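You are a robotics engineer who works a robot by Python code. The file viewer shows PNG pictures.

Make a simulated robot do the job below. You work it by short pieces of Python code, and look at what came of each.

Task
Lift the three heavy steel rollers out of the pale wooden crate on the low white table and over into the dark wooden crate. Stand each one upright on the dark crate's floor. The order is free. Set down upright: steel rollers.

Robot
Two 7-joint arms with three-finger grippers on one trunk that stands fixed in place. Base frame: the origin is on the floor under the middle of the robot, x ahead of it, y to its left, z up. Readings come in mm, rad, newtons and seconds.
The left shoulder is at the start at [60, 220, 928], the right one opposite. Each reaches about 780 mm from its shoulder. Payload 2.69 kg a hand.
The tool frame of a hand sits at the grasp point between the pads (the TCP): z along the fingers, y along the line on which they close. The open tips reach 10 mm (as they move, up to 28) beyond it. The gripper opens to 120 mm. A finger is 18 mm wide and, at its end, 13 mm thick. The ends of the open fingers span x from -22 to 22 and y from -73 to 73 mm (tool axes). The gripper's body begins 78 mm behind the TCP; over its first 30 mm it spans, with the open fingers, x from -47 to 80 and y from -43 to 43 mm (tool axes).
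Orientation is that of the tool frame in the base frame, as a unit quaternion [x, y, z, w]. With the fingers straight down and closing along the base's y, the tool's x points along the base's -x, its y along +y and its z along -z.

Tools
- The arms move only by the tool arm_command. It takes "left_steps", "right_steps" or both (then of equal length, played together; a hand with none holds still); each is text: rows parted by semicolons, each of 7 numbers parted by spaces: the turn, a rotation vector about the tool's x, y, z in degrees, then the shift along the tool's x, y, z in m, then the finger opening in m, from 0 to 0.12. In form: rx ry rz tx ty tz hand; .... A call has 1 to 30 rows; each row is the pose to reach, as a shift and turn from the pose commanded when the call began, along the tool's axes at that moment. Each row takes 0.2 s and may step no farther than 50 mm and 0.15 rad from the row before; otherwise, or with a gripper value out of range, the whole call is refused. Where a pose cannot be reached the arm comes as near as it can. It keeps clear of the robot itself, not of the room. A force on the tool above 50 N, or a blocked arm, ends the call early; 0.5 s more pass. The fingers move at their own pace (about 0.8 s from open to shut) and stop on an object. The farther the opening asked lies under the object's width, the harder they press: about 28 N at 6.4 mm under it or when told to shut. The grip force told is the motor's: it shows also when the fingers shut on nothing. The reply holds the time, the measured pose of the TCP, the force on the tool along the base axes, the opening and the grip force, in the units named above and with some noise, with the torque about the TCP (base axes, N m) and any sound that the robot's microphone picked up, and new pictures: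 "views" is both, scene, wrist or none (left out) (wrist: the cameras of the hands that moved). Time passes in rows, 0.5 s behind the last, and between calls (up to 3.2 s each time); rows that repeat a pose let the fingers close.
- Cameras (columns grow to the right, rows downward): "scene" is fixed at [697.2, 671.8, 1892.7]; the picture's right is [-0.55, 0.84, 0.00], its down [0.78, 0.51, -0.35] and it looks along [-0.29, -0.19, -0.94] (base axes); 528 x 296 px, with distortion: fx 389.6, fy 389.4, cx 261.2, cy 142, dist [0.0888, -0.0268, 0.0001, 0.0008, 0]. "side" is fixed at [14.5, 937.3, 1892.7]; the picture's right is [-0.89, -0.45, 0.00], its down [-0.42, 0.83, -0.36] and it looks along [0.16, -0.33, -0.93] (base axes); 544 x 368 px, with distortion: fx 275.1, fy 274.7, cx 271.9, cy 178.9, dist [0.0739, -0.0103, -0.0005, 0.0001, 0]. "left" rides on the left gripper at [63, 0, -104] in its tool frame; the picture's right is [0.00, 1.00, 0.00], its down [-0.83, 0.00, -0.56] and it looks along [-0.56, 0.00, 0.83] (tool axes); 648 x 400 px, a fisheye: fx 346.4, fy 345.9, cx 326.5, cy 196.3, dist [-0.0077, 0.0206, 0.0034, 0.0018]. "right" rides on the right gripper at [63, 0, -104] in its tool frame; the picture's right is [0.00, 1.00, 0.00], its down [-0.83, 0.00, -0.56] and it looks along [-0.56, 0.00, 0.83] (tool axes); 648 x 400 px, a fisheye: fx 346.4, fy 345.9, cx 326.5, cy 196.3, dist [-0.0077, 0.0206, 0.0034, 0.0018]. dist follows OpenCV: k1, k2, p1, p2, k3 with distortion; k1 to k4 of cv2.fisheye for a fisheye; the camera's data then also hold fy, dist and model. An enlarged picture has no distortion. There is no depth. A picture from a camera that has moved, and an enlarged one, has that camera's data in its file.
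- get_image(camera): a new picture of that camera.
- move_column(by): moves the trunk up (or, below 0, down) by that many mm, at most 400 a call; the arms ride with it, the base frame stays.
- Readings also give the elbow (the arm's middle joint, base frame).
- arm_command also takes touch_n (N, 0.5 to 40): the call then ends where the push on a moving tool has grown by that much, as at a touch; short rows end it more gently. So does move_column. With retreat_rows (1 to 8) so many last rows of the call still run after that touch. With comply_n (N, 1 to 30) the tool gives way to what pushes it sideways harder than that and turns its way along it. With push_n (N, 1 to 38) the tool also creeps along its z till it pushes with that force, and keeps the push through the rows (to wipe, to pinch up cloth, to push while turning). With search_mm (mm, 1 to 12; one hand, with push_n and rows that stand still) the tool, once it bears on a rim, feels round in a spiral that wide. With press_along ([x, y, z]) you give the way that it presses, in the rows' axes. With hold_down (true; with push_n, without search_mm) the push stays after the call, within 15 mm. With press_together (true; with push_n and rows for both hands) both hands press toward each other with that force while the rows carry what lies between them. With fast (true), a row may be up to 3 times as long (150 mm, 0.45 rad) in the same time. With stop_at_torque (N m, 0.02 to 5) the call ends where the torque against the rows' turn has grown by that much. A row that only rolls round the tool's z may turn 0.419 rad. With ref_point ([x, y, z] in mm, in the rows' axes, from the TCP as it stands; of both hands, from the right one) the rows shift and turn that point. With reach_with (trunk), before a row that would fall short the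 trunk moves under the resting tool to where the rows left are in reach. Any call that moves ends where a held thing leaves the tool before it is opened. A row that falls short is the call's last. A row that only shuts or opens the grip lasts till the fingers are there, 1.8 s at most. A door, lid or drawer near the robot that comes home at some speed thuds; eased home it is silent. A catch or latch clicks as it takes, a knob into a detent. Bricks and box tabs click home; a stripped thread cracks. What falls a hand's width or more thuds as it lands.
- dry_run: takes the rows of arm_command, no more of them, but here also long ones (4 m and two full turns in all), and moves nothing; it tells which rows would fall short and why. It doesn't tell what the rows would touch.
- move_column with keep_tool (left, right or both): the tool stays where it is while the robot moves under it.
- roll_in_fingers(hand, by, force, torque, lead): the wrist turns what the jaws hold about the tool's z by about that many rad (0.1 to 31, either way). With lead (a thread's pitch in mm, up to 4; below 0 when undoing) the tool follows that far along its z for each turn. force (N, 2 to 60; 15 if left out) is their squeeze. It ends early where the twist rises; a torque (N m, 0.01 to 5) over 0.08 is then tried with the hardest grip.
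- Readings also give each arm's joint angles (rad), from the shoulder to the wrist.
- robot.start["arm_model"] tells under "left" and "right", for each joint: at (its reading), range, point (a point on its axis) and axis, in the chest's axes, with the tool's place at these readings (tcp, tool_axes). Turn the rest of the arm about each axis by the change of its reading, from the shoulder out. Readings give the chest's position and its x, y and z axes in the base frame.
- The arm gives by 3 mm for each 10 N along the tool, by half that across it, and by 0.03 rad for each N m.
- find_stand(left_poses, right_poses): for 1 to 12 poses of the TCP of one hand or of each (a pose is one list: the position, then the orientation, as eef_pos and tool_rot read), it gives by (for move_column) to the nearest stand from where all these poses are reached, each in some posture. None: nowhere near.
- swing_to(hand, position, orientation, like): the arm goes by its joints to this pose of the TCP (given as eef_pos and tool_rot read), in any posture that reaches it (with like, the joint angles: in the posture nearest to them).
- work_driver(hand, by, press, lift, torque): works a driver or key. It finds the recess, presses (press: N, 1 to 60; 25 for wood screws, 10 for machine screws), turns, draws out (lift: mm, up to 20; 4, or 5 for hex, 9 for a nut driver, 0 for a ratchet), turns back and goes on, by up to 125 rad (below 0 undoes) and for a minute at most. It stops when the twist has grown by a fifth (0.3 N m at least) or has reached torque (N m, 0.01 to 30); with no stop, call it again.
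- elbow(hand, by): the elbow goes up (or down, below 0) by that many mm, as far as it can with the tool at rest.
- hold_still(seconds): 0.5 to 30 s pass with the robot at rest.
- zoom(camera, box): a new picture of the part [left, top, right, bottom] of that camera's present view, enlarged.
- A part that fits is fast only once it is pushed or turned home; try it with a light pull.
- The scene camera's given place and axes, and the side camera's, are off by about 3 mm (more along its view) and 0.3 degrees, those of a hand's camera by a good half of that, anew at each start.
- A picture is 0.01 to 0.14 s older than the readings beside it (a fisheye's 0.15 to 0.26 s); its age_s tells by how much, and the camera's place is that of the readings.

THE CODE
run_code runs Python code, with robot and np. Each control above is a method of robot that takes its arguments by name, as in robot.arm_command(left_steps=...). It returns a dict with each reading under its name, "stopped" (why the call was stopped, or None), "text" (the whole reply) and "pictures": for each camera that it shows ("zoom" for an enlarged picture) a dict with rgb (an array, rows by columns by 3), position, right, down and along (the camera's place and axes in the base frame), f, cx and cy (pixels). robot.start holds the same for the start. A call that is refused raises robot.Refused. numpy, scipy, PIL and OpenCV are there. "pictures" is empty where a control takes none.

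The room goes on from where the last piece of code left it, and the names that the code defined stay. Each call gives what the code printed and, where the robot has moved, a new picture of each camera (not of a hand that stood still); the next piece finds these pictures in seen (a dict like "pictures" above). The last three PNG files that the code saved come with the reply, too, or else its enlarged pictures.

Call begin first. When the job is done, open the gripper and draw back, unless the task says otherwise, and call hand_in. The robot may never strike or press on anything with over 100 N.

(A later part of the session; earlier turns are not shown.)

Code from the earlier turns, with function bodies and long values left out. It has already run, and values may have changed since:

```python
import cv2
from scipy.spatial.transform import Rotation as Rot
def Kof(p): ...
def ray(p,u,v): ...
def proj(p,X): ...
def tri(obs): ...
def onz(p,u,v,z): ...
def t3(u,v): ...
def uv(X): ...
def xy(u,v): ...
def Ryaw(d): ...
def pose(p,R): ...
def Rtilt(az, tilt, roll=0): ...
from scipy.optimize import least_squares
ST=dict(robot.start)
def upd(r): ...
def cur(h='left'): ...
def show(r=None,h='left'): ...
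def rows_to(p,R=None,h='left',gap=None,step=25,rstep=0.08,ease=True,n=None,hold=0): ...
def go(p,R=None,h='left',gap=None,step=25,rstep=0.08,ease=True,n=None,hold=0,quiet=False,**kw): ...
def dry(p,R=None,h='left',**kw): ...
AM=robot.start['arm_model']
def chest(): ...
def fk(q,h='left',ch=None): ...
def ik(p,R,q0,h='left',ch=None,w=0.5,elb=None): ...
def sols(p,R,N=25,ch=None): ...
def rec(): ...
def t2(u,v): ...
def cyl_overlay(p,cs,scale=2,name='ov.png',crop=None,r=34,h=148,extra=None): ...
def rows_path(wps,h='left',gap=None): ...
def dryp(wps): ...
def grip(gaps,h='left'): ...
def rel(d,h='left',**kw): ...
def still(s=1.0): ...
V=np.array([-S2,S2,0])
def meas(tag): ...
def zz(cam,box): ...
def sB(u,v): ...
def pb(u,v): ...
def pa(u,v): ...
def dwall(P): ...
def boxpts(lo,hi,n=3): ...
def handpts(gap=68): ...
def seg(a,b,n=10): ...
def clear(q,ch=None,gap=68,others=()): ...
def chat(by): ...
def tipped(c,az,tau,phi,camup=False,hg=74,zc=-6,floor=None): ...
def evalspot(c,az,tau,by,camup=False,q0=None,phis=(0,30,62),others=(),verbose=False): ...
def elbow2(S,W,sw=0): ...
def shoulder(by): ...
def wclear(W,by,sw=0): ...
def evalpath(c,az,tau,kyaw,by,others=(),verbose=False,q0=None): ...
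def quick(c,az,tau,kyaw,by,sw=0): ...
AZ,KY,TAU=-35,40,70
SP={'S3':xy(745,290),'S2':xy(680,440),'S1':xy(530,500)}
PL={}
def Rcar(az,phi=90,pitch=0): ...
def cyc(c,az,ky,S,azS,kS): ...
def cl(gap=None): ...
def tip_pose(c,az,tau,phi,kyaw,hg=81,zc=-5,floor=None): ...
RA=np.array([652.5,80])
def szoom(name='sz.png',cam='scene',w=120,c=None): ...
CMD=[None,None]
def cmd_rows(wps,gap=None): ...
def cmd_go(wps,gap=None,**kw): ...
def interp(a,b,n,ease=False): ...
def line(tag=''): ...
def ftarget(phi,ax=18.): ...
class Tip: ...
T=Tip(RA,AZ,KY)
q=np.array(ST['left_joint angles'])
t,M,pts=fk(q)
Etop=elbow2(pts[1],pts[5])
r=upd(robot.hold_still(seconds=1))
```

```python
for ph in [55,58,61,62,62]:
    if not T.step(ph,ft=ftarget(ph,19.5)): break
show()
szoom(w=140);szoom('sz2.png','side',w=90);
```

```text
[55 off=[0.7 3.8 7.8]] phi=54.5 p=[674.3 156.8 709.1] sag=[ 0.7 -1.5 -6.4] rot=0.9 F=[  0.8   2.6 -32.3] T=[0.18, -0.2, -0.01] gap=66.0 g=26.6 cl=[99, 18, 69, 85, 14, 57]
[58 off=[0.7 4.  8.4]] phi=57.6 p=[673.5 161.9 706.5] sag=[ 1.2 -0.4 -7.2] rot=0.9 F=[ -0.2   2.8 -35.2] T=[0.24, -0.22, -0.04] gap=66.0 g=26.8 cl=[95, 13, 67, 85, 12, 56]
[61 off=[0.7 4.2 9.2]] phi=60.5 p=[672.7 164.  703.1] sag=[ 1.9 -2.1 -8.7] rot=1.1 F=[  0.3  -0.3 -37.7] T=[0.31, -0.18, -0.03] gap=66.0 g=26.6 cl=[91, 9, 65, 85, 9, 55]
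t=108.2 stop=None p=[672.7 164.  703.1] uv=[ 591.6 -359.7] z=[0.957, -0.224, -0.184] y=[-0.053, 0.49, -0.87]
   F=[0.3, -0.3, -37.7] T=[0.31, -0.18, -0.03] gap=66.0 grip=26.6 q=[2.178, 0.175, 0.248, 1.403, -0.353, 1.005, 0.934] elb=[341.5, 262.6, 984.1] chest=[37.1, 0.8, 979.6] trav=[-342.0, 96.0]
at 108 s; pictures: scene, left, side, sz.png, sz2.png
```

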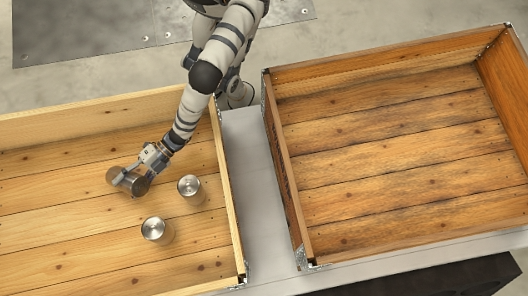

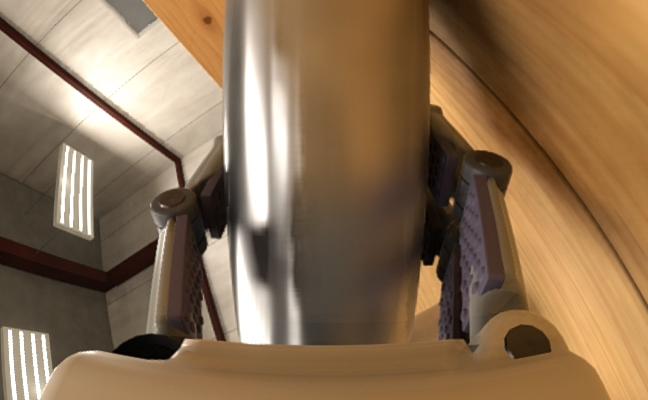

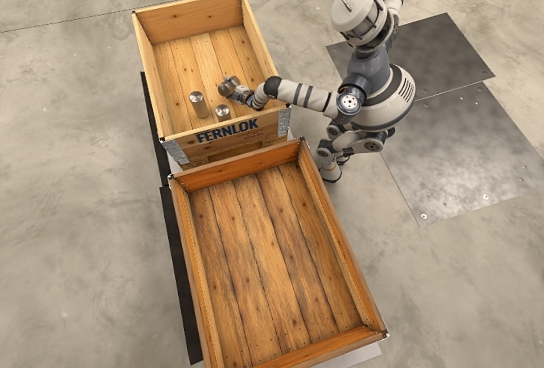

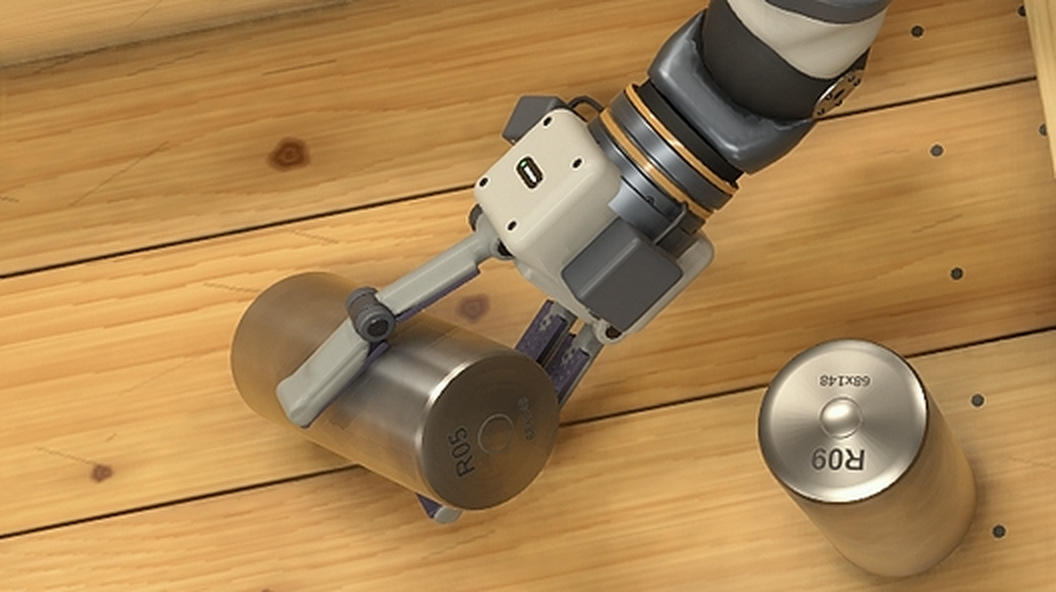

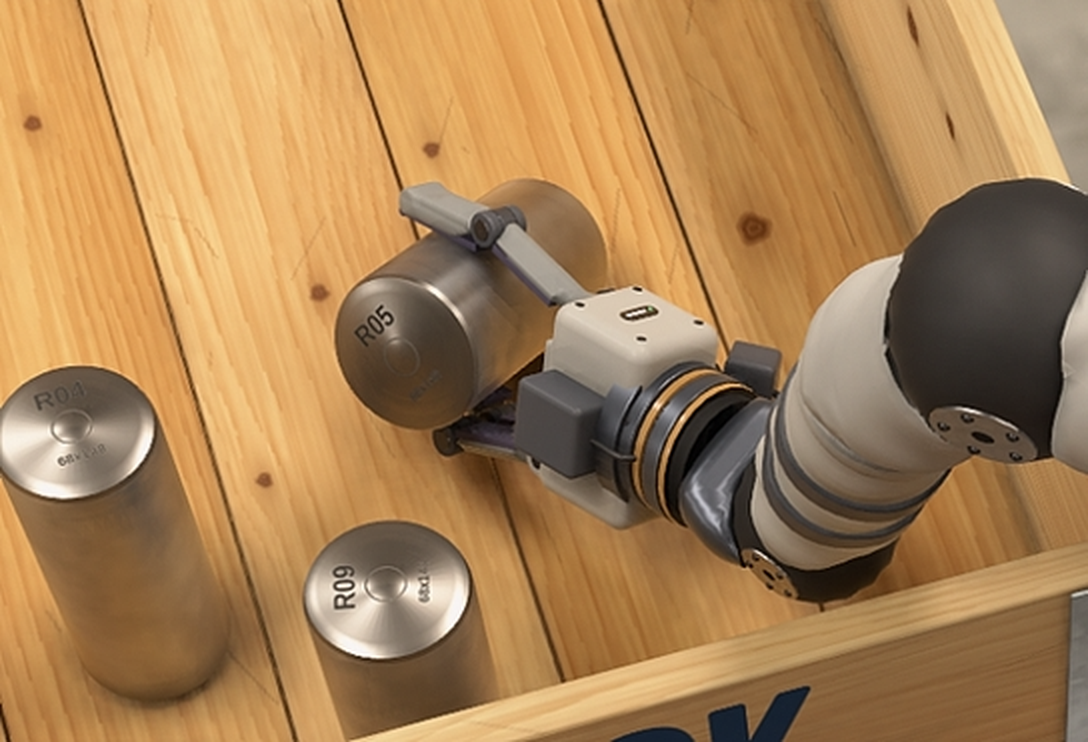

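```python
def mv(d=(0,0,0),R=None,n=3,hold=3,tag='',ease=False,**kw):
    tgt=(CMD[0]+np.array(d,float),CMD[1] if R is None else R)
    r=cmd_go(interp(CMD,tgt,n,ease)+[tgt]*hold,**kw); line(tag); return r
az1=AZ+KY*np.sin(np.radians(61))/np.sin(np.radians(62))
print(az1,(Rcar(az1,61)*CMD[1].inv()).magnitude())
mv([0,0,3],tag='up3')
if not ST['stopped']: mv([0,0,4],Rcar(az1,63),tag='up7')
if not ST['stopped']: mv(np.array([0,0,6])-V*8,Rcar(az1,68),n=5,tag='up13')
r=upd(robot.hold_still(seconds=1.5)); line('still')
La=robot.get_image(camera='left')['pictures']['left']
szoom(w=140);szoom('sz2.png','side',w=90);
```

```text
4.622723441939925 1.6653345369377346e-16
up3 phi=60.2 p=[671.1 163.8 703.4] sag=[  0.3  -2.3 -11.4] rot=1.3 F=[  1.3  -0.4 -41.5] T=[0.47, -0.21, 0.01] gap=66.0 g=26.1 cl=[92, 9, 64, 84, 9, 56]
up7 phi=62.1 p=[671.  163.5 707.9] sag=[  0.2  -2.6 -10.9] rot=1.4 F=[  0.1  -0.2 -41.8] T=[0.5, -0.21, 0.0] gap=66.0 g=26.6 cl=[93, 9, 64, 83, 13, 57]
up13 phi=67.9 p=[677.9 158.  725.3] sag=[ 1.4 -2.4  0.5] rot=1.4 F=[ -0.2  -0.2 -41. ] T=[0.51, -0.22, 0.04] gap=66.0 g=26.3 cl=[98, 14, 70, 85, 31, 61]
still phi=67.9 p=[677.8 157.9 725.2] sag=[ 1.3 -2.5  0.4] rot=1.4 F=[ -0.1  -0.9 -41.2] T=[0.55, -0.2, 0.0] gap=66.0 g=26.5 cl=[98, 13, 70, 85, 29, 61]
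at 115 s; pictures: scene, left, side, sz.png, sz2.png
```

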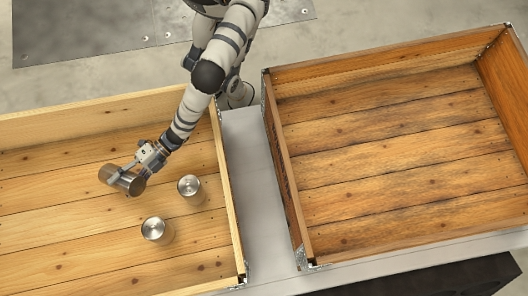

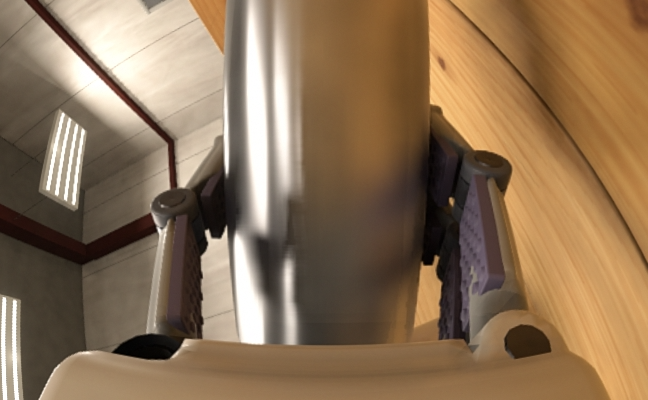

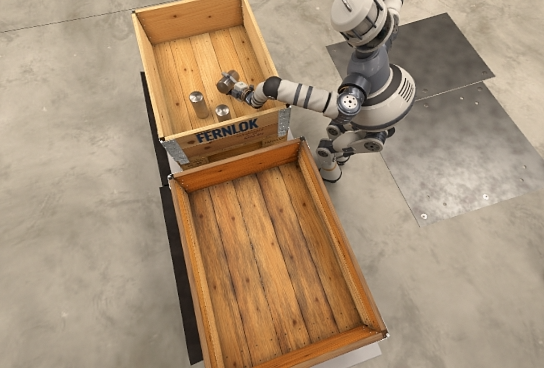

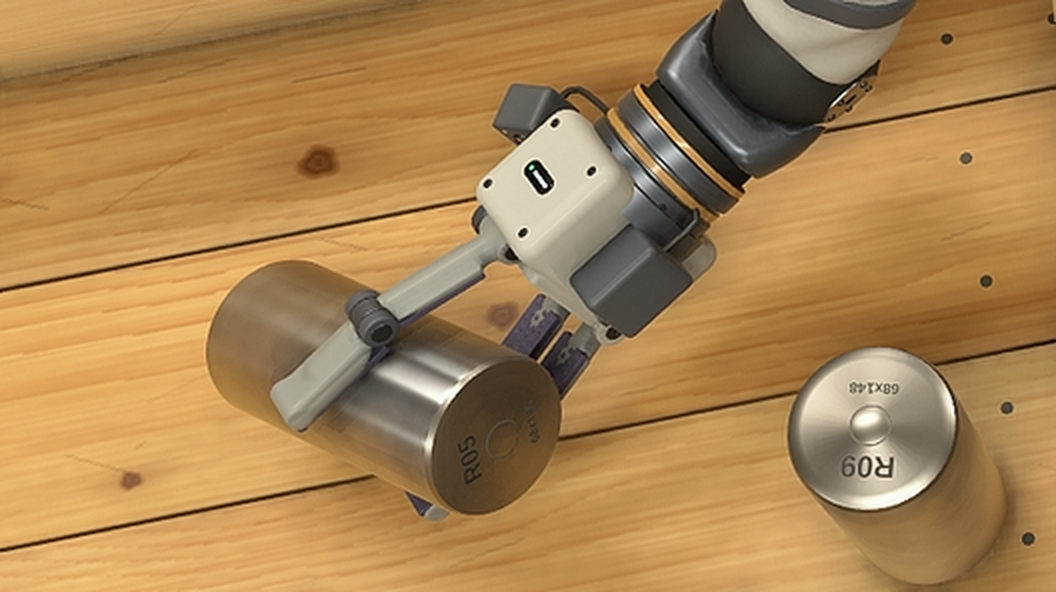

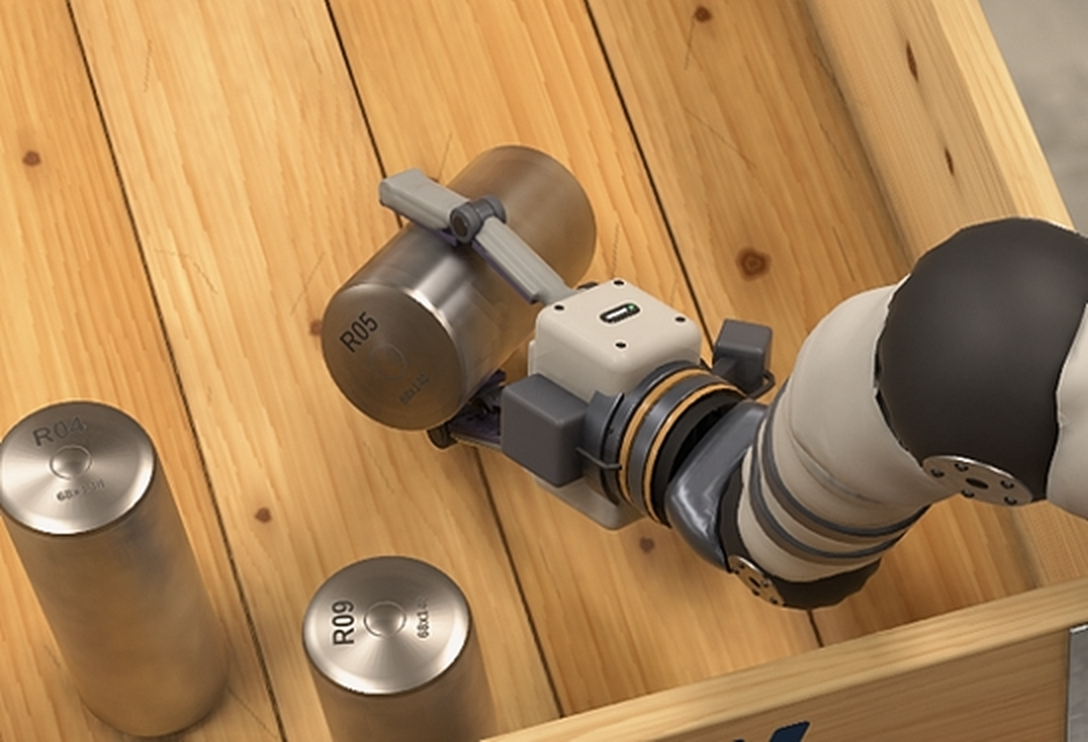

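```python
def ok(): 
    return (not ST['stopped']) and 64<ST['left_finger_gap']<70 and ST['left_contact_force'][2]<-36
mv(np.array([0,0,25])-V*10,Rcar(az1,78,1),n=10,ease=True,tag='a')
if ok(): mv(np.array([0,0,35])-V*3,Rcar(az1,88,2),n=12,ease=True,tag='b')
if ok(): r=upd(robot.hold_still(seconds=2)); line('still')
show()
szoom(w=140);
```

```text
a phi=77.6 p=[684.8 151.7 748.8] sag=[ 1.3 -1.6 -1. ] rot=1.4 F=[ -0.4  -0.1 -41.3] T=[0.57, -0.17, 0.01] gap=66.0 g=26.3 cl=[99, 15, 73, 87, 56, 68]
b phi=87.7 p=[686.7 149.3 784.5] sag=[ 1.  -1.9 -0.3] rot=1.3 F=[ -0.9   0.1 -40.9] T=[0.58, -0.19, -0.02] gap=65.5 g=26.5 cl=[109, 20, 75, 89, 97, 75]
still phi=87.7 p=[686.8 149.3 784.6] sag=[ 1.1 -1.9 -0.2] rot=1.3 F=[  0.4   0.1 -40.7] T=[0.57, -0.17, -0.02] gap=65.5 g=26.6 cl=[109, 20, 74, 89, 96, 75]
t=122.9 stop=None p=[686.8 149.3 784.6] uv=[ 591.2 -380.1] z=[0.962, -0.272, 0.0] y=[0.011, 0.039, -0.999]
   F=[0.4, 0.1, -40.7] T=[0.57, -0.17, -0.02] gap=65.5 grip=26.6 q=[2.234, 0.302, 0.435, 1.435, -0.497, 1.044, 1.262] elb=[331.9, 293.4, 1001.8] chest=[37.4, 0.5, 979.6] trav=[-342.0, 96.0]
at 123 s; pictures: scene, left, side, sz.png
```

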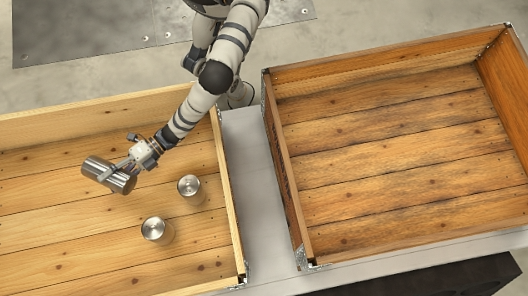

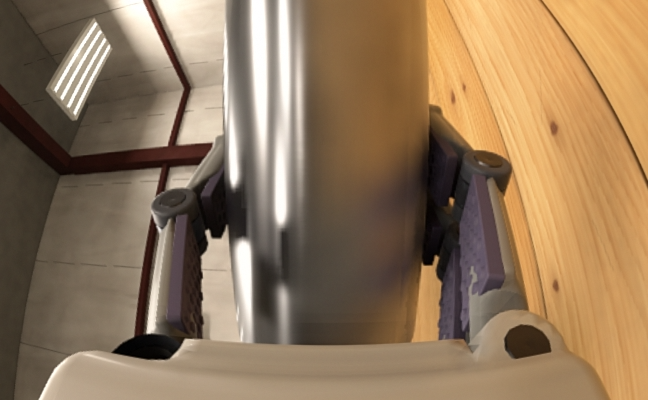

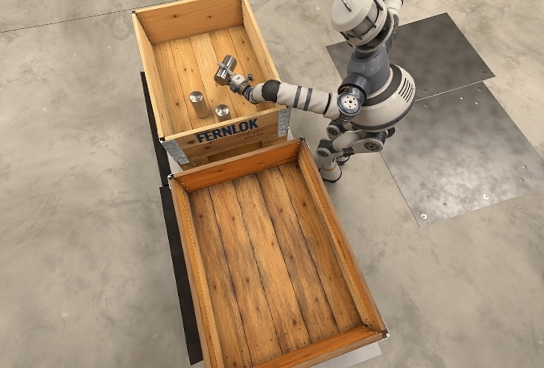

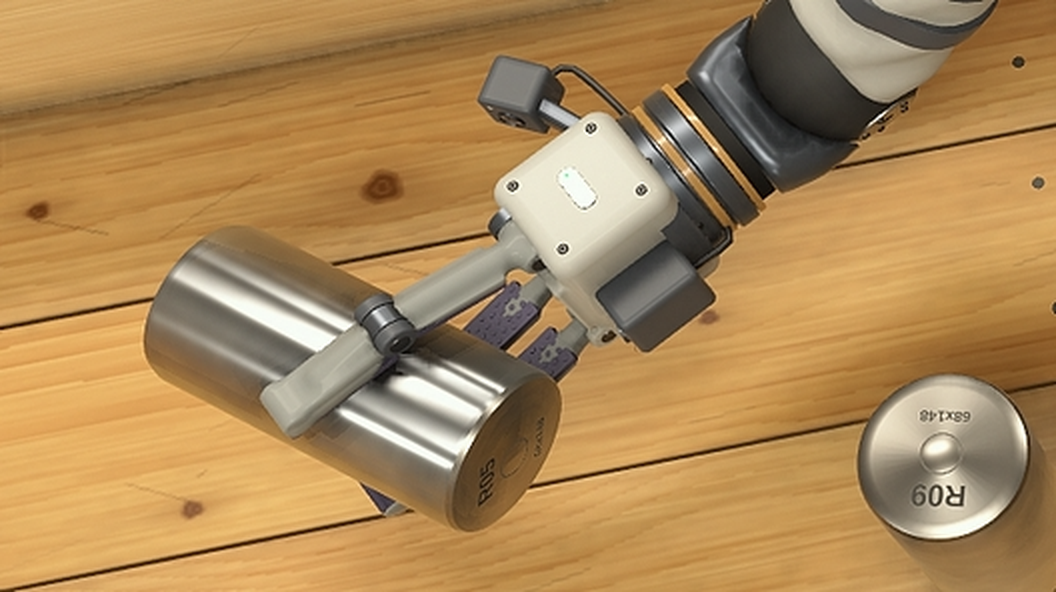

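```python
ZC=930
def carry_wps(p1,a1,S,azS,kS,n=4,phi=88,pitch=2):
    p2,R2=tip_pose(S,azS,TAU,66,kS,hg=87); a2=azS+kS
    sh=np.array([54,220.]); r1=p1[:2]-sh; r2=p2[:2]-sh
    w=[]
    for s in (np.arange(1,n+1)/n if np.isscalar(n) else n):
        th=(1-s)*np.arctan2(r1[1],r1[0])+s*np.arctan2(r2[1],r2[0]); rr=(1-s)*np.linalg.norm(r1)+s*np.linalg.norm(r2)
        w.append((np.array([*(sh+rr*np.array([np.cos(th),np.sin(th)])),ZC]),Rcar((1-s)*a1+s*a2,phi,pitch)))
    return w
def rest(p1,a1,S,azS,kS):
    w=[(np.array([*p1[:2],ZC]),Rcar(a1,88,2))]+carry_wps(p1,a1,S,azS,kS)
    w.append((w[-1][0]-[0,0,150],w[-1][1]))
    w+=[tip_pose(S,azS,TAU,ph,kS,hg=87) for ph in (62,30,0)]
    return w
PL['S3']=(42,30)
print(robot.dry_run(left_steps=cmd_rows(rest(CMD[0],az1,SP['S3'],*PL['S3'])))['text'])
mv([0,0,70],n=14,ease=True,tag='c')
if ok(): mv([0,0,ZC-CMD[0][2]],n=14,ease=True,tag='d')
show()
```

```text
every row is in reach
c phi=87.7 p=[688.9 149.2 854.1] sag=[ 3.2 -2.  -0.7] rot=1.3 F=[  1.8  -0.1 -41.6] T=[0.52, -0.17, 0.02] gap=65.5 g=25.8 cl=[125, 55, 76, 91, 165, 80]
d phi=87.6 p=[689.3 148.6 928.5] sag=[ 3.6 -2.6 -1.5] rot=1.3 F=[  0.1  -0.6 -40.5] T=[0.56, -0.16, -0.02] gap=65.5 g=25.7 cl=[135, 103, 106, 112, 240, 128]
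t=129.9 stop=None p=[689.3 148.6 928.5] uv=[ 592.5 -382.3] z=[0.962, -0.272, -0.001] y=[0.011, 0.04, -0.999]
   F=[0.1, -0.6, -40.5] T=[0.56, -0.16, -0.02] gap=65.5 grip=25.7 q=[2.662, 0.353, 0.421, 1.648, -0.353, 0.836, 1.21] elb=[295.1, 310.6, 1104.7] chest=[38.0, 1.1, 974.9] trav=[-342.0, 96.0]
at 130 s; pictures: scene, left, side
```

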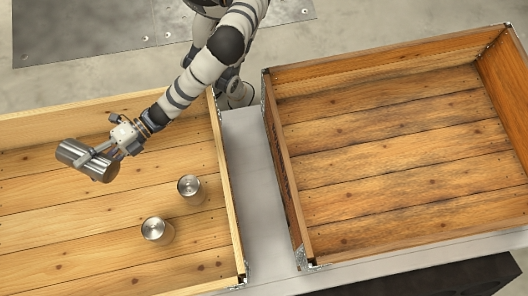

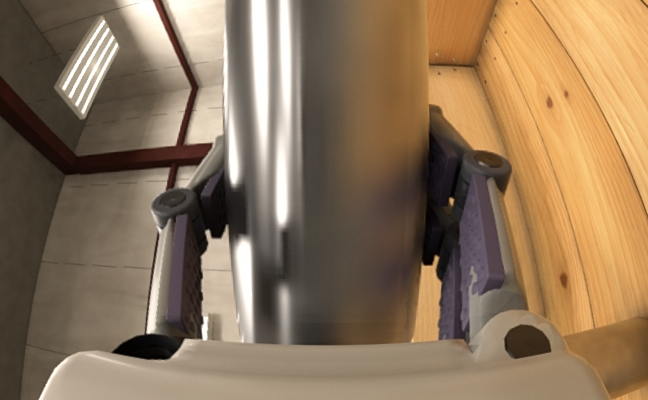

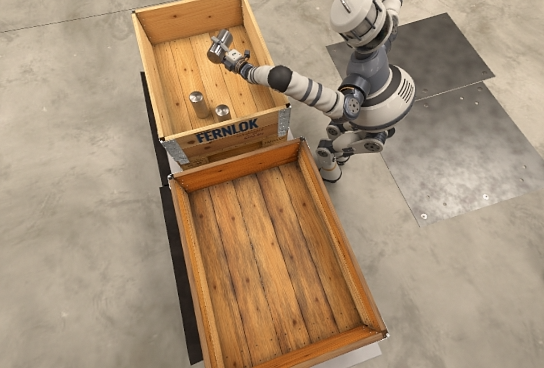

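```python
def carry(p1,a1,S,azS,kS,s0,s1,n=22):
    s=s0+(s1-s0)*(1-np.cos(np.pi*np.arange(1,n+1)/n))/2
    w=carry_wps(p1,a1,S,azS,kS,s)
    r=cmd_go(w+[w[-1]]*3); line(f'carry {s1}'); print('    q',ST['left_joint angles'],ST['left_elbow'],ST['trunk travel left (down, up)']); return r
pC=CMD[0].copy()
for s0,s1 in [(0,.25),(.25,.5)]:
    if ok(): carry(pC,az1,SP['S3'],*PL['S3'],s0,s1)
```

```text
carry 0.25 phi=87.5 p=[666.  362.5 928.4] sag=[ 5.1 -0.8 -1.6] rot=1.6 F=[  0.2  -1.1 -40.3] T=[0.56, 0.01, -0.03] gap=65.5 g=25.6 cl=[131, 48, 51, 53, 241, 94]
    q [2.805, 0.684, 0.195, 1.691, -0.428, 0.813, 1.19] [240.1, 402.1, 1101.6] [-338.0, 100.0]
carry 0.5 phi=87.0 p=[574.5 551.5 930. ] sag=[6.1 0.2 0. ] rot=1.7 F=[ -0.1  -0.1 -40.9] T=[0.56, 0.21, 0.02] gap=65.5 g=25.9 cl=[83, 54, 57, 39, 243, 152]
    q [2.964, 1.484, 0.487, 1.742, -0.244, 0.559, 0.283] [97.6, 506.5, 980.0] [-338.0, 100.0]
at 140 s; pictures: scene, left, side
```

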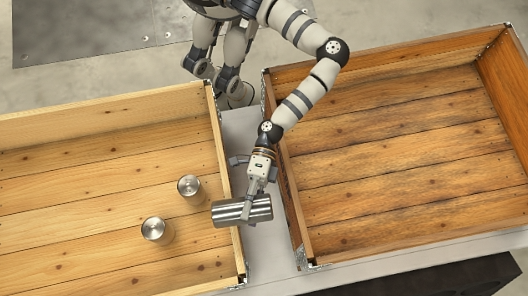

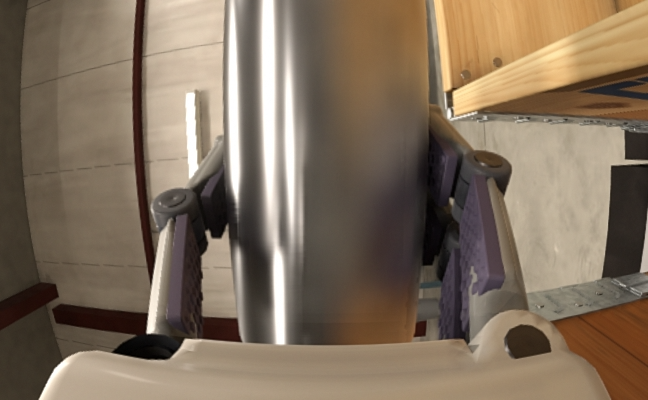

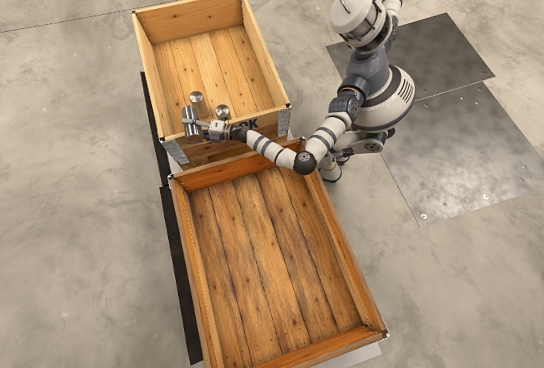

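```python
def j12(by,E):
    c,Rc=chat(by); d=Rc.T@(E-shoulder(by)); return np.arctan2(d[0],-d[2])%(2*np.pi),np.arcsin(d[1]/np.linalg.norm(d))
S=SP['S3'];azS,kS=PL['S3']
poses=[('s%.2f'%s,w) for s,w in zip([0,.25,.5,.75,1],carry_wps(pC,az1,S,azS,kS,[0,.25,.5,.75,1]))]+[('t62',tip_pose(S,azS,TAU,62,kS,hg=87)),('t0',tip_pose(S,azS,TAU,0,kS,hg=87))]
for by in [38,70,100,130]:
    print('by',by,'swivel -40..80')
    for nm,(p,R) in poses:
        Wp=p-220*R.apply([0,0,1]); row=[]
        for sw in [-40,-20,0,20,40,60,80]:
            E=elbow2(shoulder(by),Wp,sw)
            row.append('--' if E is None else '%.2f/%d'%(j12(by,E)[0],wclear(Wp,by,sw)))
        print('  ',nm,int(np.linalg.norm(Wp-shoulder(by))),row)
```

```text
by 38 swivel -40..80
   s0.00 423 ['2.50/95', '2.59/100', '2.62/101', '2.58/101', '2.49/97', '2.32/85', '2.07/65']
   s0.25 414 ['2.47/44', '2.59/44', '2.67/44', '2.68/44', '2.62/44', '2.45/44', '2.10/44']
   s0.50 406 ['2.48/47', '2.65/47', '2.79/47', '2.89/47', '2.95/47', '2.89/47', '2.27/47']
   s0.75 398 ['2.56/89', '2.79/90', '3.03/90', '3.30/90', '3.62/90', '4.13/90', '5.01/88']
   s1.00 390 ['2.72/115', '3.07/115', '3.44/115', '3.83/114', '4.26/108', '4.69/94', '5.11/69']
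   t62 449 ['1.97/71', '2.18/74', '2.50/61', '4.19/40', '5.33/12', '5.61/-21', '5.82/-50']
   t0 430 ['2.22/65', '2.46/94', '2.75/104', '3.23/89', '4.31/67', '5.29/34', '5.72/-6']
by 70 swivel -40..80
   s0.00 436 ['2.33/97', '2.42/101', '2.44/101', '2.41/101', '2.32/99', '2.15/88', '1.92/70']
   s0.25 426 ['2.31/44', '2.42/44', '2.49/44', '2.50/44', '2.43/44', '2.24/44', '1.91/44']
   s0.50 417 ['2.33/47', '2.48/47', '2.60/47', '2.69/47', '2.70/47', '2.55/47', '1.81/47']
   s0.75 407 ['2.40/90', '2.62/90', '2.85/90', '3.10/90', '3.43/90', '4.06/90', '5.25/90']
   s1.00 397 ['2.56/115', '2.91/115', '3.30/115', '3.75/115', '4.24/111', '4.72/98', '5.16/75']
   t62 469 ['1.71/77', '1.80/72', '1.79/60', '0.43/42', '5.80/16', '5.82/-15', '5.92/-45']
   t0 447 ['2.01/70', '2.19/97', '2.40/105', '2.72/92', '4.70/71', '5.61/41', '5.87/3']
by 100 swivel -40..80
   s0.00 456 ['2.11/98', '2.19/101', '2.22/101', '2.19/101', '2.10/100', '1.95/91', '1.75/75']
   s0.25 447 ['2.11/44', '2.21/44', '2.26/44', '2.26/44', '2.18/44', '1.99/44', '1.70/44']
   s0.50 435 ['2.13/47', '2.27/47', '2.36/47', '2.41/47', '2.38/47', '2.14/47', '1.48/47']
   s0.75 421 ['2.19/90', '2.39/90', '2.59/90', '2.80/90', '3.08/90', '3.83/90', '5.64/90']
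   s1.00 407 ['2.33/115', '2.67/115', '3.08/115', '3.59/115', '4.19/112', '4.75/102', '5.20/81']
   t62 491 ['1.41/68', '1.41/66', '1.23/56', '0.59/40', '6.23/18', '6.04/-9', '6.04/-36']
   t0 468 ['1.75/75', '1.87/99', '1.94/104', '1.85/92', '0.40/73', '6.02/46', '6.03/13']
by 130 swivel -40..80
   s0.00 487 ['1.82/98', '1.90/101', '1.93/101', '1.90/101', '1.82/100', '1.69/92', '1.52/79']
   s0.25 477 ['1.84/44', '1.93/44', '1.97/44', '1.95/44', '1.87/44', '1.70/44', '1.47/44']
   s0.50 461 ['1.87/47', '1.98/47', '2.05/47', '2.07/47', '1.98/47', '1.73/47', '1.26/47']
   s0.75 443 ['1.93/90', '2.09/90', '2.24/90', '2.37/90', '2.45/90', '2.08/90', '6.20/90']
   s1.00 421 ['2.04/115', '2.33/115', '2.70/115', '3.26/115', '4.05/113', '4.76/105', '5.22/87']
   t62 515 ['1.08/54', '1.05/53', '0.88/47', '0.55/34', '0.18/16', '6.23/-5', '6.15/-28']
   t0 492 ['1.44/81', '1.50/101', '1.48/99', '1.26/89', '0.64/73', '0.08/50', '6.19/21']
at 140 s; pictures: none, as the robot has not moved
```

```python
for i in range(3):
    r=upd(robot.move_column(by=20,keep_tool='left')); show(r); line('col')
    if not ok(): break
```

```text
t=141.2 stop=None p=[572.2 551.7 928.7] uv=[794.7 -14.5] z=[0.95, 0.312, -0.008] y=[-0.024, 0.047, -0.999]
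   F=[-0.4, 0.4, -40.4] T=[0.55, 0.15, -0.01] gap=65.5 grip=25.7 q=[2.698, 1.452, 0.611, 1.707, -0.379, 0.586, 0.445] elb=[101.6, 508.1, 1001.7] chest=[32.4, 2.0, 996.4] trav=[-358.0, 80.0]
col phi=87.0 p=[572.2 551.7 928.7] sag=[ 3.8  0.4 -1.3] rot=1.7 F=[ -0.4   0.4 -40.4] T=[0.55, 0.15, -0.01] gap=65.5 g=25.7 cl=[105, 51, 54, 35, 239, 149]
t=142.3 stop=None p=[572.7 551.6 929.2] uv=[795.  -14.9] z=[0.951, 0.309, -0.003] y=[-0.019, 0.049, -0.999]
   F=[0.7, -1.0, -40.5] T=[0.54, 0.18, -0.03] gap=65.5 grip=25.5 q=[2.62, 1.381, 0.527, 1.662, -0.501, 0.634, 0.642] elb=[110.3, 504.2, 1032.7] chest=[25.5, 2.1, 1016.8] trav=[-378.0, 60.0]
col phi=87.0 p=[572.7 551.6 929.2] sag=[ 4.3  0.3 -0.8] rot=1.5 F=[  0.7  -1.  -40.5] T=[0.54, 0.18, -0.03] gap=65.5 g=25.5 cl=[131, 52, 55, 37, 241, 151]
t=143.4 stop=None p=[572.9 551.5 928.2] uv=[795.1 -15.1] z=[0.952, 0.306, -0.005] y=[-0.021, 0.05, -0.999]
   F=[0.9, -0.1, -41.2] T=[0.58, 0.17, 0.0] gap=65.5 grip=25.6 q=[2.412, 1.299, 0.541, 1.59, -0.59, 0.693, 0.812] elb=[123.0, 496.4, 1057.7] chest=[14.5, 3.4, 1039.4] trav=[-398.0, 40.0]
col phi=86.9 p=[572.9 551.5 928.2] sag=[ 4.5  0.2 -1.8] rot=1.6 F=[  0.9  -0.1 -41.2] T=[0.58, 0.17, 0.0] gap=65.5 g=25.6 cl=[156, 50, 53, 36, 239, 150]
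at 143 s; pictures: scene, right, side
```

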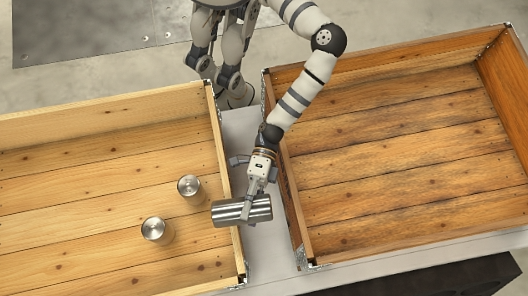

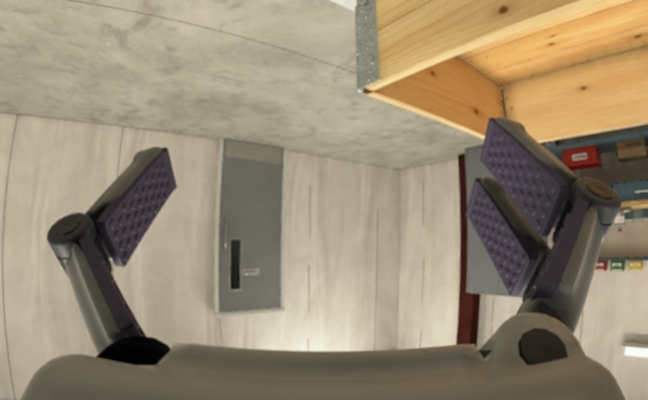

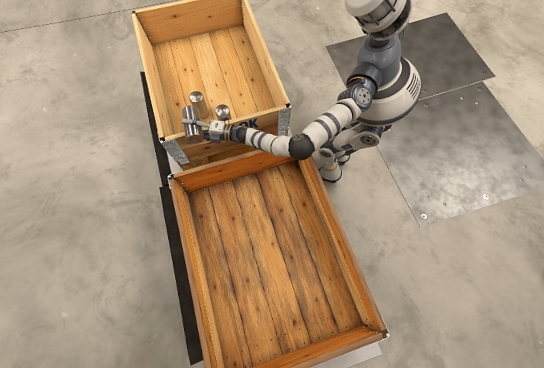

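```python
def swivel():
    t,M,pts=fk(ST['left_joint angles']); S_,E,W_=pts[1],pts[3],pts[5]
    n=(W_-S_)/np.linalg.norm(W_-S_); up=np.array([0,0,1.])-n[2]*n;up/=np.linalg.norm(up);left=np.cross(up,n)
    return round(float(np.degrees(np.arctan2((E-S_)@left,(E-S_)@up))),1)
print(swivel())
for i in range(5):
    r=upd(robot.elbow(hand='left',by=15)); line('elb'); print('    sw',swivel(),ST['left_joint angles'],ST['left_elbow'],ST['trunk travel left (down, up)'],ST['stopped'],[l for l in r['text'].split('\n') if not l.startswith(('t:','left_','right_','trunk travel','chest '))])
    if not ok() or swivel()<8: break
```

```text
62.6
elb phi=86.9 p=[573.8 552.9 930. ] sag=[5.4 1.6 0. ] rot=1.6 F=[ -0.8   0.2 -40.3] T=[0.53, 0.17, -0.04] gap=65.5 g=25.9 cl=[157, 51, 54, 37, 241, 151]
    sw 62.3 [2.421, 1.293, 0.529, 1.588, -0.586, 0.696, 0.819] [122.9, 495.6, 1064.5] [-399.0, 39.0] None []
elb phi=87.0 p=[572.1 550.9 926.5] sag=[ 3.7 -0.4 -3.5] rot=1.4 F=[ -0.3  -1.1 -41.6] T=[0.55, 0.11, -0.01] gap=65.5 g=25.9 cl=[160, 46, 49, 33, 236, 148]
    sw 58.9 [2.466, 1.264, 0.436, 1.59, -0.611, 0.726, 0.887] [129.0, 493.8, 1068.2] [-399.0, 39.0] None []
elb phi=87.0 p=[573.4 552.2 929.6] sag=[ 5.   0.9 -0.4] rot=1.3 F=[  0.    0.6 -41.2] T=[0.53, 0.14, -0.04] gap=65.5 g=26.1 cl=[164, 50, 53, 37, 241, 150]
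    sw 58.2 [2.475, 1.253, 0.419, 1.585, -0.606, 0.731, 0.897] [129.2, 494.1, 1071.6] [-399.0, 39.0] None []
elb phi=87.0 p=[573.4 552.2 929.5] sag=[ 5.   0.9 -0.5] rot=1.3 F=[ -0.7  -0.3 -40.7] T=[0.57, 0.17, 0.0] gap=65.5 g=25.4 cl=[164, 50, 53, 37, 241, 150]
    sw 58.2 [2.475, 1.253, 0.419, 1.585, -0.606, 0.731, 0.897] [129.2, 494.1, 1071.6] [-399.0, 39.0] None []
elb phi=87.0 p=[573.4 552.2 929.5] sag=[ 5.   0.9 -0.5] rot=1.3 F=[ -0.3  -0.5 -40.2] T=[0.56, 0.15, 0.01] gap=65.5 g=25.1 cl=[164, 50, 53, 37, 241, 150]
    sw 58.2 [2.475, 1.253, 0.419, 1.585, -0.606, 0.731, 0.897] [129.2, 494.1, 1071.6] [-399.0, 39.0] None []
at 149 s; pictures: scene, side
```

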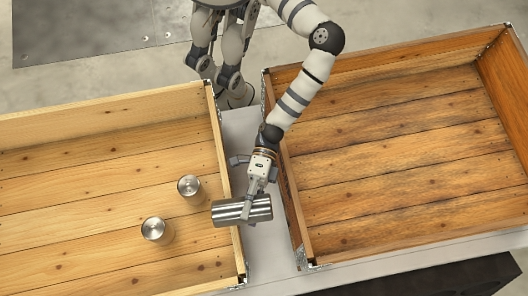

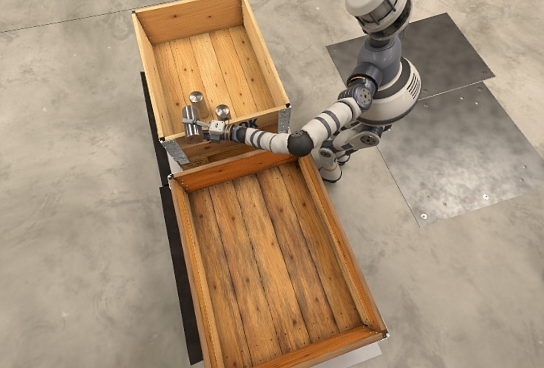

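```python
def elb(by):
    r=upd(robot.elbow(hand='left',by=by)); line('elb'); print('    sw',swivel(),ST['left_joint angles'],ST['left_elbow'],ST['trunk travel left (down, up)'],ST['stopped'],[l for l in r['text'].split('\n') if not l.startswith(('t:','left_','right_','trunk travel','chest '))]); return r
elb(40)
if ok() and swivel()>8: elb(40)
```

```text
elb phi=87.0 p=[573.4 552.2 929.5] sag=[ 5.   0.9 -0.5] rot=1.3 F=[  0.1   0.8 -41.5] T=[0.55, 0.16, 0.01] gap=65.5 g=25.3 cl=[164, 50, 53, 37, 241, 150]
    sw 58.2 [2.475, 1.253, 0.419, 1.585, -0.606, 0.731, 0.897] [129.2, 494.1, 1071.6] [-399.0, 39.0] None []
elb phi=87.0 p=[573.4 552.2 929.5] sag=[ 5.   0.9 -0.5] rot=1.3 F=[  0.    0.2 -40.6] T=[0.62, 0.19, 0.0] gap=65.5 g=25.6 cl=[164, 50, 53, 37, 241, 150]
    sw 58.2 [2.475, 1.253, 0.419, 1.585, -0.606, 0.731, 0.897] [129.2, 494.1, 1071.6] [-399.0, 39.0] None []
at 151 s; pictures: scene, side
```

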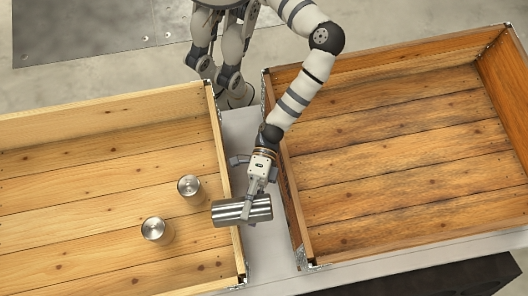

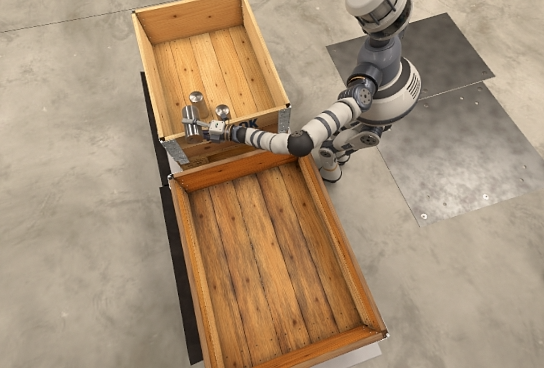

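```python
print(r['text'])
def q_for_swivel(sw,q0=None,pose_=None):
    q0=np.array(ST['left_joint angles']) if q0 is None else q0
    t0,M0,pts=fk(q0)
    if pose_ is not None: t0,M0=pose_[0],pose_[1].as_matrix()
    def f(q):
        t,M,pts=fk(q); S_,E,W_=pts[1],pts[3],pts[5]
        n=(W_-S_)/np.linalg.norm(W_-S_); up=np.array([0,0,1.])-n[2]*n;up/=np.linalg.norm(up);left=np.cross(up,n)
        s=np.degrees(np.arctan2((E-S_)@left,(E-S_)@up))
        return np.array([*(t-t0),*(cv2.Rodrigues(M@M0.T)[0].ravel()*300),s-sw])
    return least_squares(f,q0).x
q=np.array(ST['left_joint angles']); t0,M0,_=fk(q)
for sw in [48,38,25,10,-5,-20]:
    q2=q_for_swivel(sw,q); tm,Mm,_=fk((q+q2)/2)
    print(sw,q2.round(2).tolist(),'mid dev',np.linalg.norm(tm-t0).round(1),np.degrees(np.linalg.norm(cv2.Rodrigues(Mm@M0.T)[0])).round(2),fk(q2)[2][3]); q=q2
```

```text
t: 148.8
left_eef_pos: [573.4, 552.2, 929.5]
left_tool_rot: [-0.56, 0.431, -0.402, 0.583]
left_contact_force: [-0.3, -0.5, -40.2]
left_wrist_torque: [0.56, 0.15, 0.01]
left_finger_gap: 65.5
left_finger_force: 25.1
left_joint angles: [2.475, 1.253, 0.419, 1.585, -0.606, 0.731, 0.897]
left_elbow: [129.2, 494.1, 1071.6]
right_eef_pos: [381.7, -327.4, 1069.7]
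right_tool_rot: [0.079, 0.903, -0.039, 0.42]
right_contact_force: [-0.7, 1.1, -0.8]
right_wrist_torque: [0.02, 0.01, 0.01]
right_finger_gap: 120.1
right_finger_force: 0.1
right_joint angles: [2.89, 1.401, 1.311, 2.36, 1.429, 1.583, -2.068]
right_elbow: [75.8, -503.7, 1098.8]
trunk travel left (down, up): [-399.0, 39.0]
chest position: [14.2, 2.1, 1041.2]
chest axes: [[0.9528, -0.0007, -0.3037], [0.0, 1.0, -0.0024], [0.3037, 0.0023, 0.9528]]
48 [2.58, 1.14, 0.2, 1.59, -0.6, 0.81, 1.05] mid dev 2.8 0.26 [ 148.9  484.3 1094.4]
38 [2.61, 1.02, 0.04, 1.59, -0.58, 0.88, 1.2] mid dev 1.7 0.16 [ 167.1  469.7 1115. ]
25 [2.6, 0.86, -0.12, 1.58, -0.53, 0.97, 1.38] mid dev 1.9 0.22 [ 192.7  445.8 1135.6]
10 [2.55, 0.69, -0.27, 1.58, -0.46, 1.06, 1.58] mid dev 2.2 0.28 [ 223.1  413.1 1149.2]
-5 [2.47, 0.52, -0.42, 1.58, -0.37, 1.14, 1.77] mid dev 2.3 0.3 [ 252.6  376.8 1151.2]
-20 [2.38, 0.36, -0.57, 1.58, -0.27, 1.2, 1.97] mid dev 2.5 0.33 [ 279.1  339.6 1141.4]
at 151 s; pictures: none, as the robot has not moved
```

```python
def swing_sw(sw):
    q2=q_for_swivel(sw)
    t0=ST['t']
    r=upd(robot.swing_to(hand='left',position=[float(a) for a in CMD[0]],orientation=[float(a) for a in CMD[1].as_quat()],like=[float(a) for a in q2]))
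    line('swing'); print('    sw',swivel(),'dt',round(ST['t']-t0,1),ST['left_joint angles'],ST['left_elbow'],ST['trunk travel left (down, up)'],ST['stopped'],[l for l in r['text'].split('\n') if not l.startswith(('t:','left_','right_','trunk travel','chest '))]); return r
try: swing_sw(50)
except robot.Refused as e: print('refused',e)
```

```text
swing phi=86.9 p=[566.3 552.3 918.1] sag=[ -2.1   1.  -11.9] rot=2.3 F=[  2.5   1.2 -41.3] T=[0.52, 0.17, 0.0] gap=65.5 g=26.2 cl=[175, 43, 46, 29, 230, 147]
    sw 51.2 dt 1.1 [2.494, 1.187, 0.281, 1.585, -0.606, 0.785, 0.998] [136.9, 486.1, 1085.7] [-403.0, 35.0] stopped (left hand): the force on the tool passed its limit at 55 N (the readings are from after the stop); the commanded pose is now the measured one ['stops so far: 1, the hardest at 55 N', 'stopped (left hand): the force on the tool passed its limit at 55 N (the readings are from after the stop); the commanded pose is now the measured one']
at 152 s; hardest force stop 55 N; pictures: scene, left, side
```

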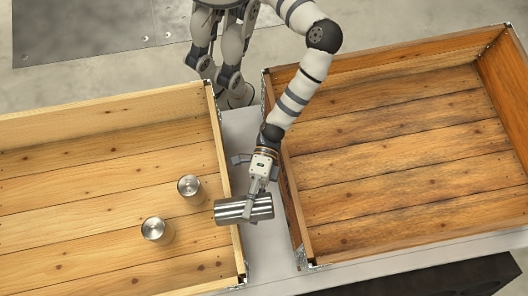

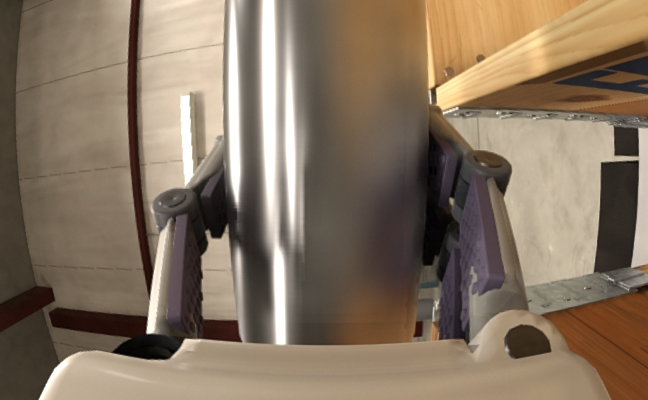

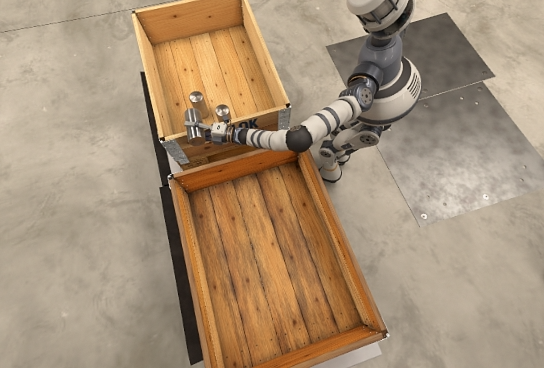

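```python
CMD[:]=cur()
RG=np.array(AM['left']['range'])
def fkJ(q,ch):
    m=AM['left']; c,Rc=ch
    Rm=np.eye(3); t=np.zeros(3); pts=[];ax=[]
    for i in range(7):
        a=np.array(m['axis'][i]);a=a/np.linalg.norm(a);P=np.array(m['point'][i])
        pts.append(c+Rc@(Rm@P+t)); ax.append(Rc@Rm@a)
        Ri=cv2.Rodrigues(a*(q[i]-m['at'][i]))[0]
        t=Rm@(P-Ri@P)+t; Rm=Rm@Ri
    tcp=c+Rc@(Rm@np.array(m['tcp'])+t); Rt=Rc@Rm@np.array(m['tool_axes']).T
    ax=np.array(ax);pts=np.array(pts)
    J=np.vstack([np.cross(ax,tcp-pts).T/1000,ax.T])
    return tcp,Rt,pts,J
def sw_of(pts):
    S_,E,W_=pts[1],pts[3],pts[5]
    n=(W_-S_)/np.linalg.norm(W_-S_); up=np.array([0,0,1.])-n[2]*n;up/=np.linalg.norm(up);left=np.cross(up,n)
    return round(float(np.degrees(np.arctan2((E-S_)@left,(E-S_)@up))),1)
def sim(q,wps,ch,sub=10,wt=None):
    q=np.array(q,float); t,M,pts,J=fkJ(q,ch); a=(t,Rot.from_matrix(M)); out=[]
    wt=np.ones(7) if wt is None else np.array(wt,float)
    for b in wps:
        for p,R in interp(a,(np.array(b[0],float),b[1]),sub):
            for it in range(2):
                t,M,pts,J=fkJ(q,ch)
                e=np.r_[(p-t)/1000,cv2.Rodrigues(R.as_matrix()@M.T)[0].ravel()]
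                w=wt.copy()
                for k in range(2):
                    Jw=J*w; dq=w*(Jw.T@np.linalg.solve(Jw@Jw.T+1e-6*np.eye(6),e))
                    bad=((q+dq>RG[:,1])&(dq>0))|((q+dq<RG[:,0])&(dq<0))
                    if not bad.any(): break
                    w[bad]=0
                q=np.clip(q+dq,RG[:,0],RG[:,1])
        a=(np.array(b[0],float),b[1]); out.append(q.copy())
    return out
ch=chat(38)
q0=[2.662,0.353,0.421,1.648,-0.353,0.836,1.21]
for q in sim(q0,carry_wps(pC,az1,S,azS,kS,[.125,.25,.375,.5]),ch): print(q.round(2).tolist(),sw_of(fkJ(q,ch)[2]))
print('real .25 [2.805, 0.684, 0.195, 1.691, -0.428, 0.813, 1.19]; .5 [2.964, 1.484, 0.487, 1.742, -0.244, 0.559, 0.283]')
ch=chat(30)
q0=[2.346,0.04,0.133,1.403,-0.761,0.782,0.215]
for q in sim(q0,[tip_pose(RA,AZ,TAU,ph,KY) for ph in (15,35,52)],ch): print(q.round(2).tolist(),sw_of(fkJ(q,ch)[2]))
print('real 35 [2.311, 0.197, 0.311, 1.428, -0.469, 0.761, 0.487]; 52 [2.225, 0.298, 0.414, 1.442, -0.429, 0.871, 0.639]')
```

```text
[2.69, 0.52, 0.31, 1.67, -0.4, 0.87, 1.21] 32.1
[2.77, 0.68, 0.19, 1.69, -0.44, 0.86, 1.21] 33.7
[2.91, 0.84, 0.03, 1.71, -0.48, 0.85, 1.19] 36.2
[2.73, 0.3, -0.69, 1.74, -0.35, 1.19, 2.03] -19.8
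real .25 [2.805, 0.684, 0.195, 1.691, -0.428, 0.813, 1.19]; .5 [2.964, 1.484, 0.487, 1.742, -0.244, 0.559, 0.283]
[2.33, 0.1, 0.22, 1.39, -0.63, 0.72, 0.35] 14.4
[2.29, 0.2, 0.32, 1.41, -0.47, 0.77, 0.49] 22.3
[2.2, 0.29, 0.42, 1.43, -0.42, 0.89, 0.63] 29.8
real 35 [2.311, 0.197, 0.311, 1.428, -0.469, 0.761, 0.487]; 52 [2.225, 0.298, 0.414, 1.442, -0.429, 0.871, 0.639]
at 152 s; pictures: none, as the robot has not moved
```

```python
ch=chest(); qn=np.array(ST['left_joint angles'])
sh=np.array([54,220.])
def wp(th,rad,z,rel,phi=88,pitch=2):
    """wrist at azimuth th / radius rad / height z about the shoulder; hand heading th+rel"""
    R=Rcar(th+rel+20,phi,pitch); Wp=np.array([*(sh+rad*np.array([np.cos(np.radians(th)),np.sin(np.radians(th))])),z])
    return Wp+220*R.apply([0,0,1]),R
def towp(p,R):
    Wp=p-220*R.apply([0,0,1]); d=Wp[:2]-sh; th=np.degrees(np.arctan2(d[1],d[0])); z=R.apply([0,0,1])
    return np.array([th,np.linalg.norm(d),Wp[2],np.degrees(np.arctan2(z[1],z[0]))-th])
x0=towp(*cur()); xe=towp(*carry_wps(pC,az1,S,azS,kS,[1])[0]); print(x0,xe)
def path(xs,n=4):
    w=[]
    for a,b in zip(xs[:-1],xs[1:]):
        for t in np.arange(1,n+1)/n: w.append(wp(*(np.array(a)+(np.array(b)-np.array(a))*t)))
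    return w
def swend(xs,q=None,ch_=None,n=3):
    qs=sim(qn if q is None else q,path(xs,n),ch if ch_ is None else ch_,sub=3); return sw_of(fkJ(qs[-1],ch if ch_ is None else ch_)[2]),qs
# sensitivities
for nm,d in [('th+10',[10,0,0,0]),('th-20',[-20,0,0,0]),('rad+60',[0,60,0,0]),('rad-60',[0,-60,0,0]),('z+80',[0,0,80,0]),('rel+30',[0,0,0,30]),('rel-30',[0,0,0,-30])]:
    print(nm,swend([x0,x0+d])[0])
print('loops')
D={'th':np.array([-35,0,0,0]),'rad':np.array([0,70,0,0]),'z':np.array([0,0,100,0]),'rel':np.array([0,0,0,40]),'rel-':np.array([0,0,0,-40])}
ks=list(D)
for i,a in enumerate(ks):
    for b in ks[i+1:]:
        print(a,b,swend([x0,x0+D[a],x0+D[a]+D[b],x0+D[b],x0])[0],swend([x0,x0+D[b],x0+D[a]+D[b],x0+D[a],x0])[0])
s_,qs=swend([x0,xe],n=8)
for q in qs: print(q.round(2).tolist(),sw_of(fkJ(q,ch)[2]))
```

```text
[ 41.1 402.1 922.3 -23. ] [ 82.8 388.5 925.4 -30.8]
th+10 71.0
th-20 45.4
rad+60 43.5
rad-60 61.6
z+80 61.3
rel+30 50.4
rel-30 53.9
loops
th rad 54.8 49.1
th z 50.1 55.7
th rel 51.2 52.0
th rel- 53.8 56.2
rad z 57.7 56.8
rad rel 50.2 53.3
rad rel- 53.4 56.5
z rel 48.6 56.7
z rel- 65.2 52.1
rel rel- 54.1 54.7
[2.63, 1.33, 0.21, 1.61, -0.65, 0.78, 0.93] 57.4
[2.95, 1.73, 0.24, 1.63, -0.63, 0.55, 0.47] 85.6
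[2.77, 1.85, 0.51, 1.65, -0.57, 0.5, 0.31] 92.3
[2.65, 1.96, 0.7, 1.67, -0.53, 0.47, 0.21] 96.4
[2.55, 2.05, 0.84, 1.69, -0.5, 0.45, 0.15] 98.7
[2.47, 2.14, 0.95, 1.71, -0.48, 0.44, 0.11] 99.9
[2.41, 2.23, 1.03, 1.72, -0.47, 0.43, 0.09] 100.6
[2.36, 2.32, 1.11, 1.74, -0.46, 0.42, 0.08] 100.8
at 152 s; pictures: none, as the robot has not moved
```

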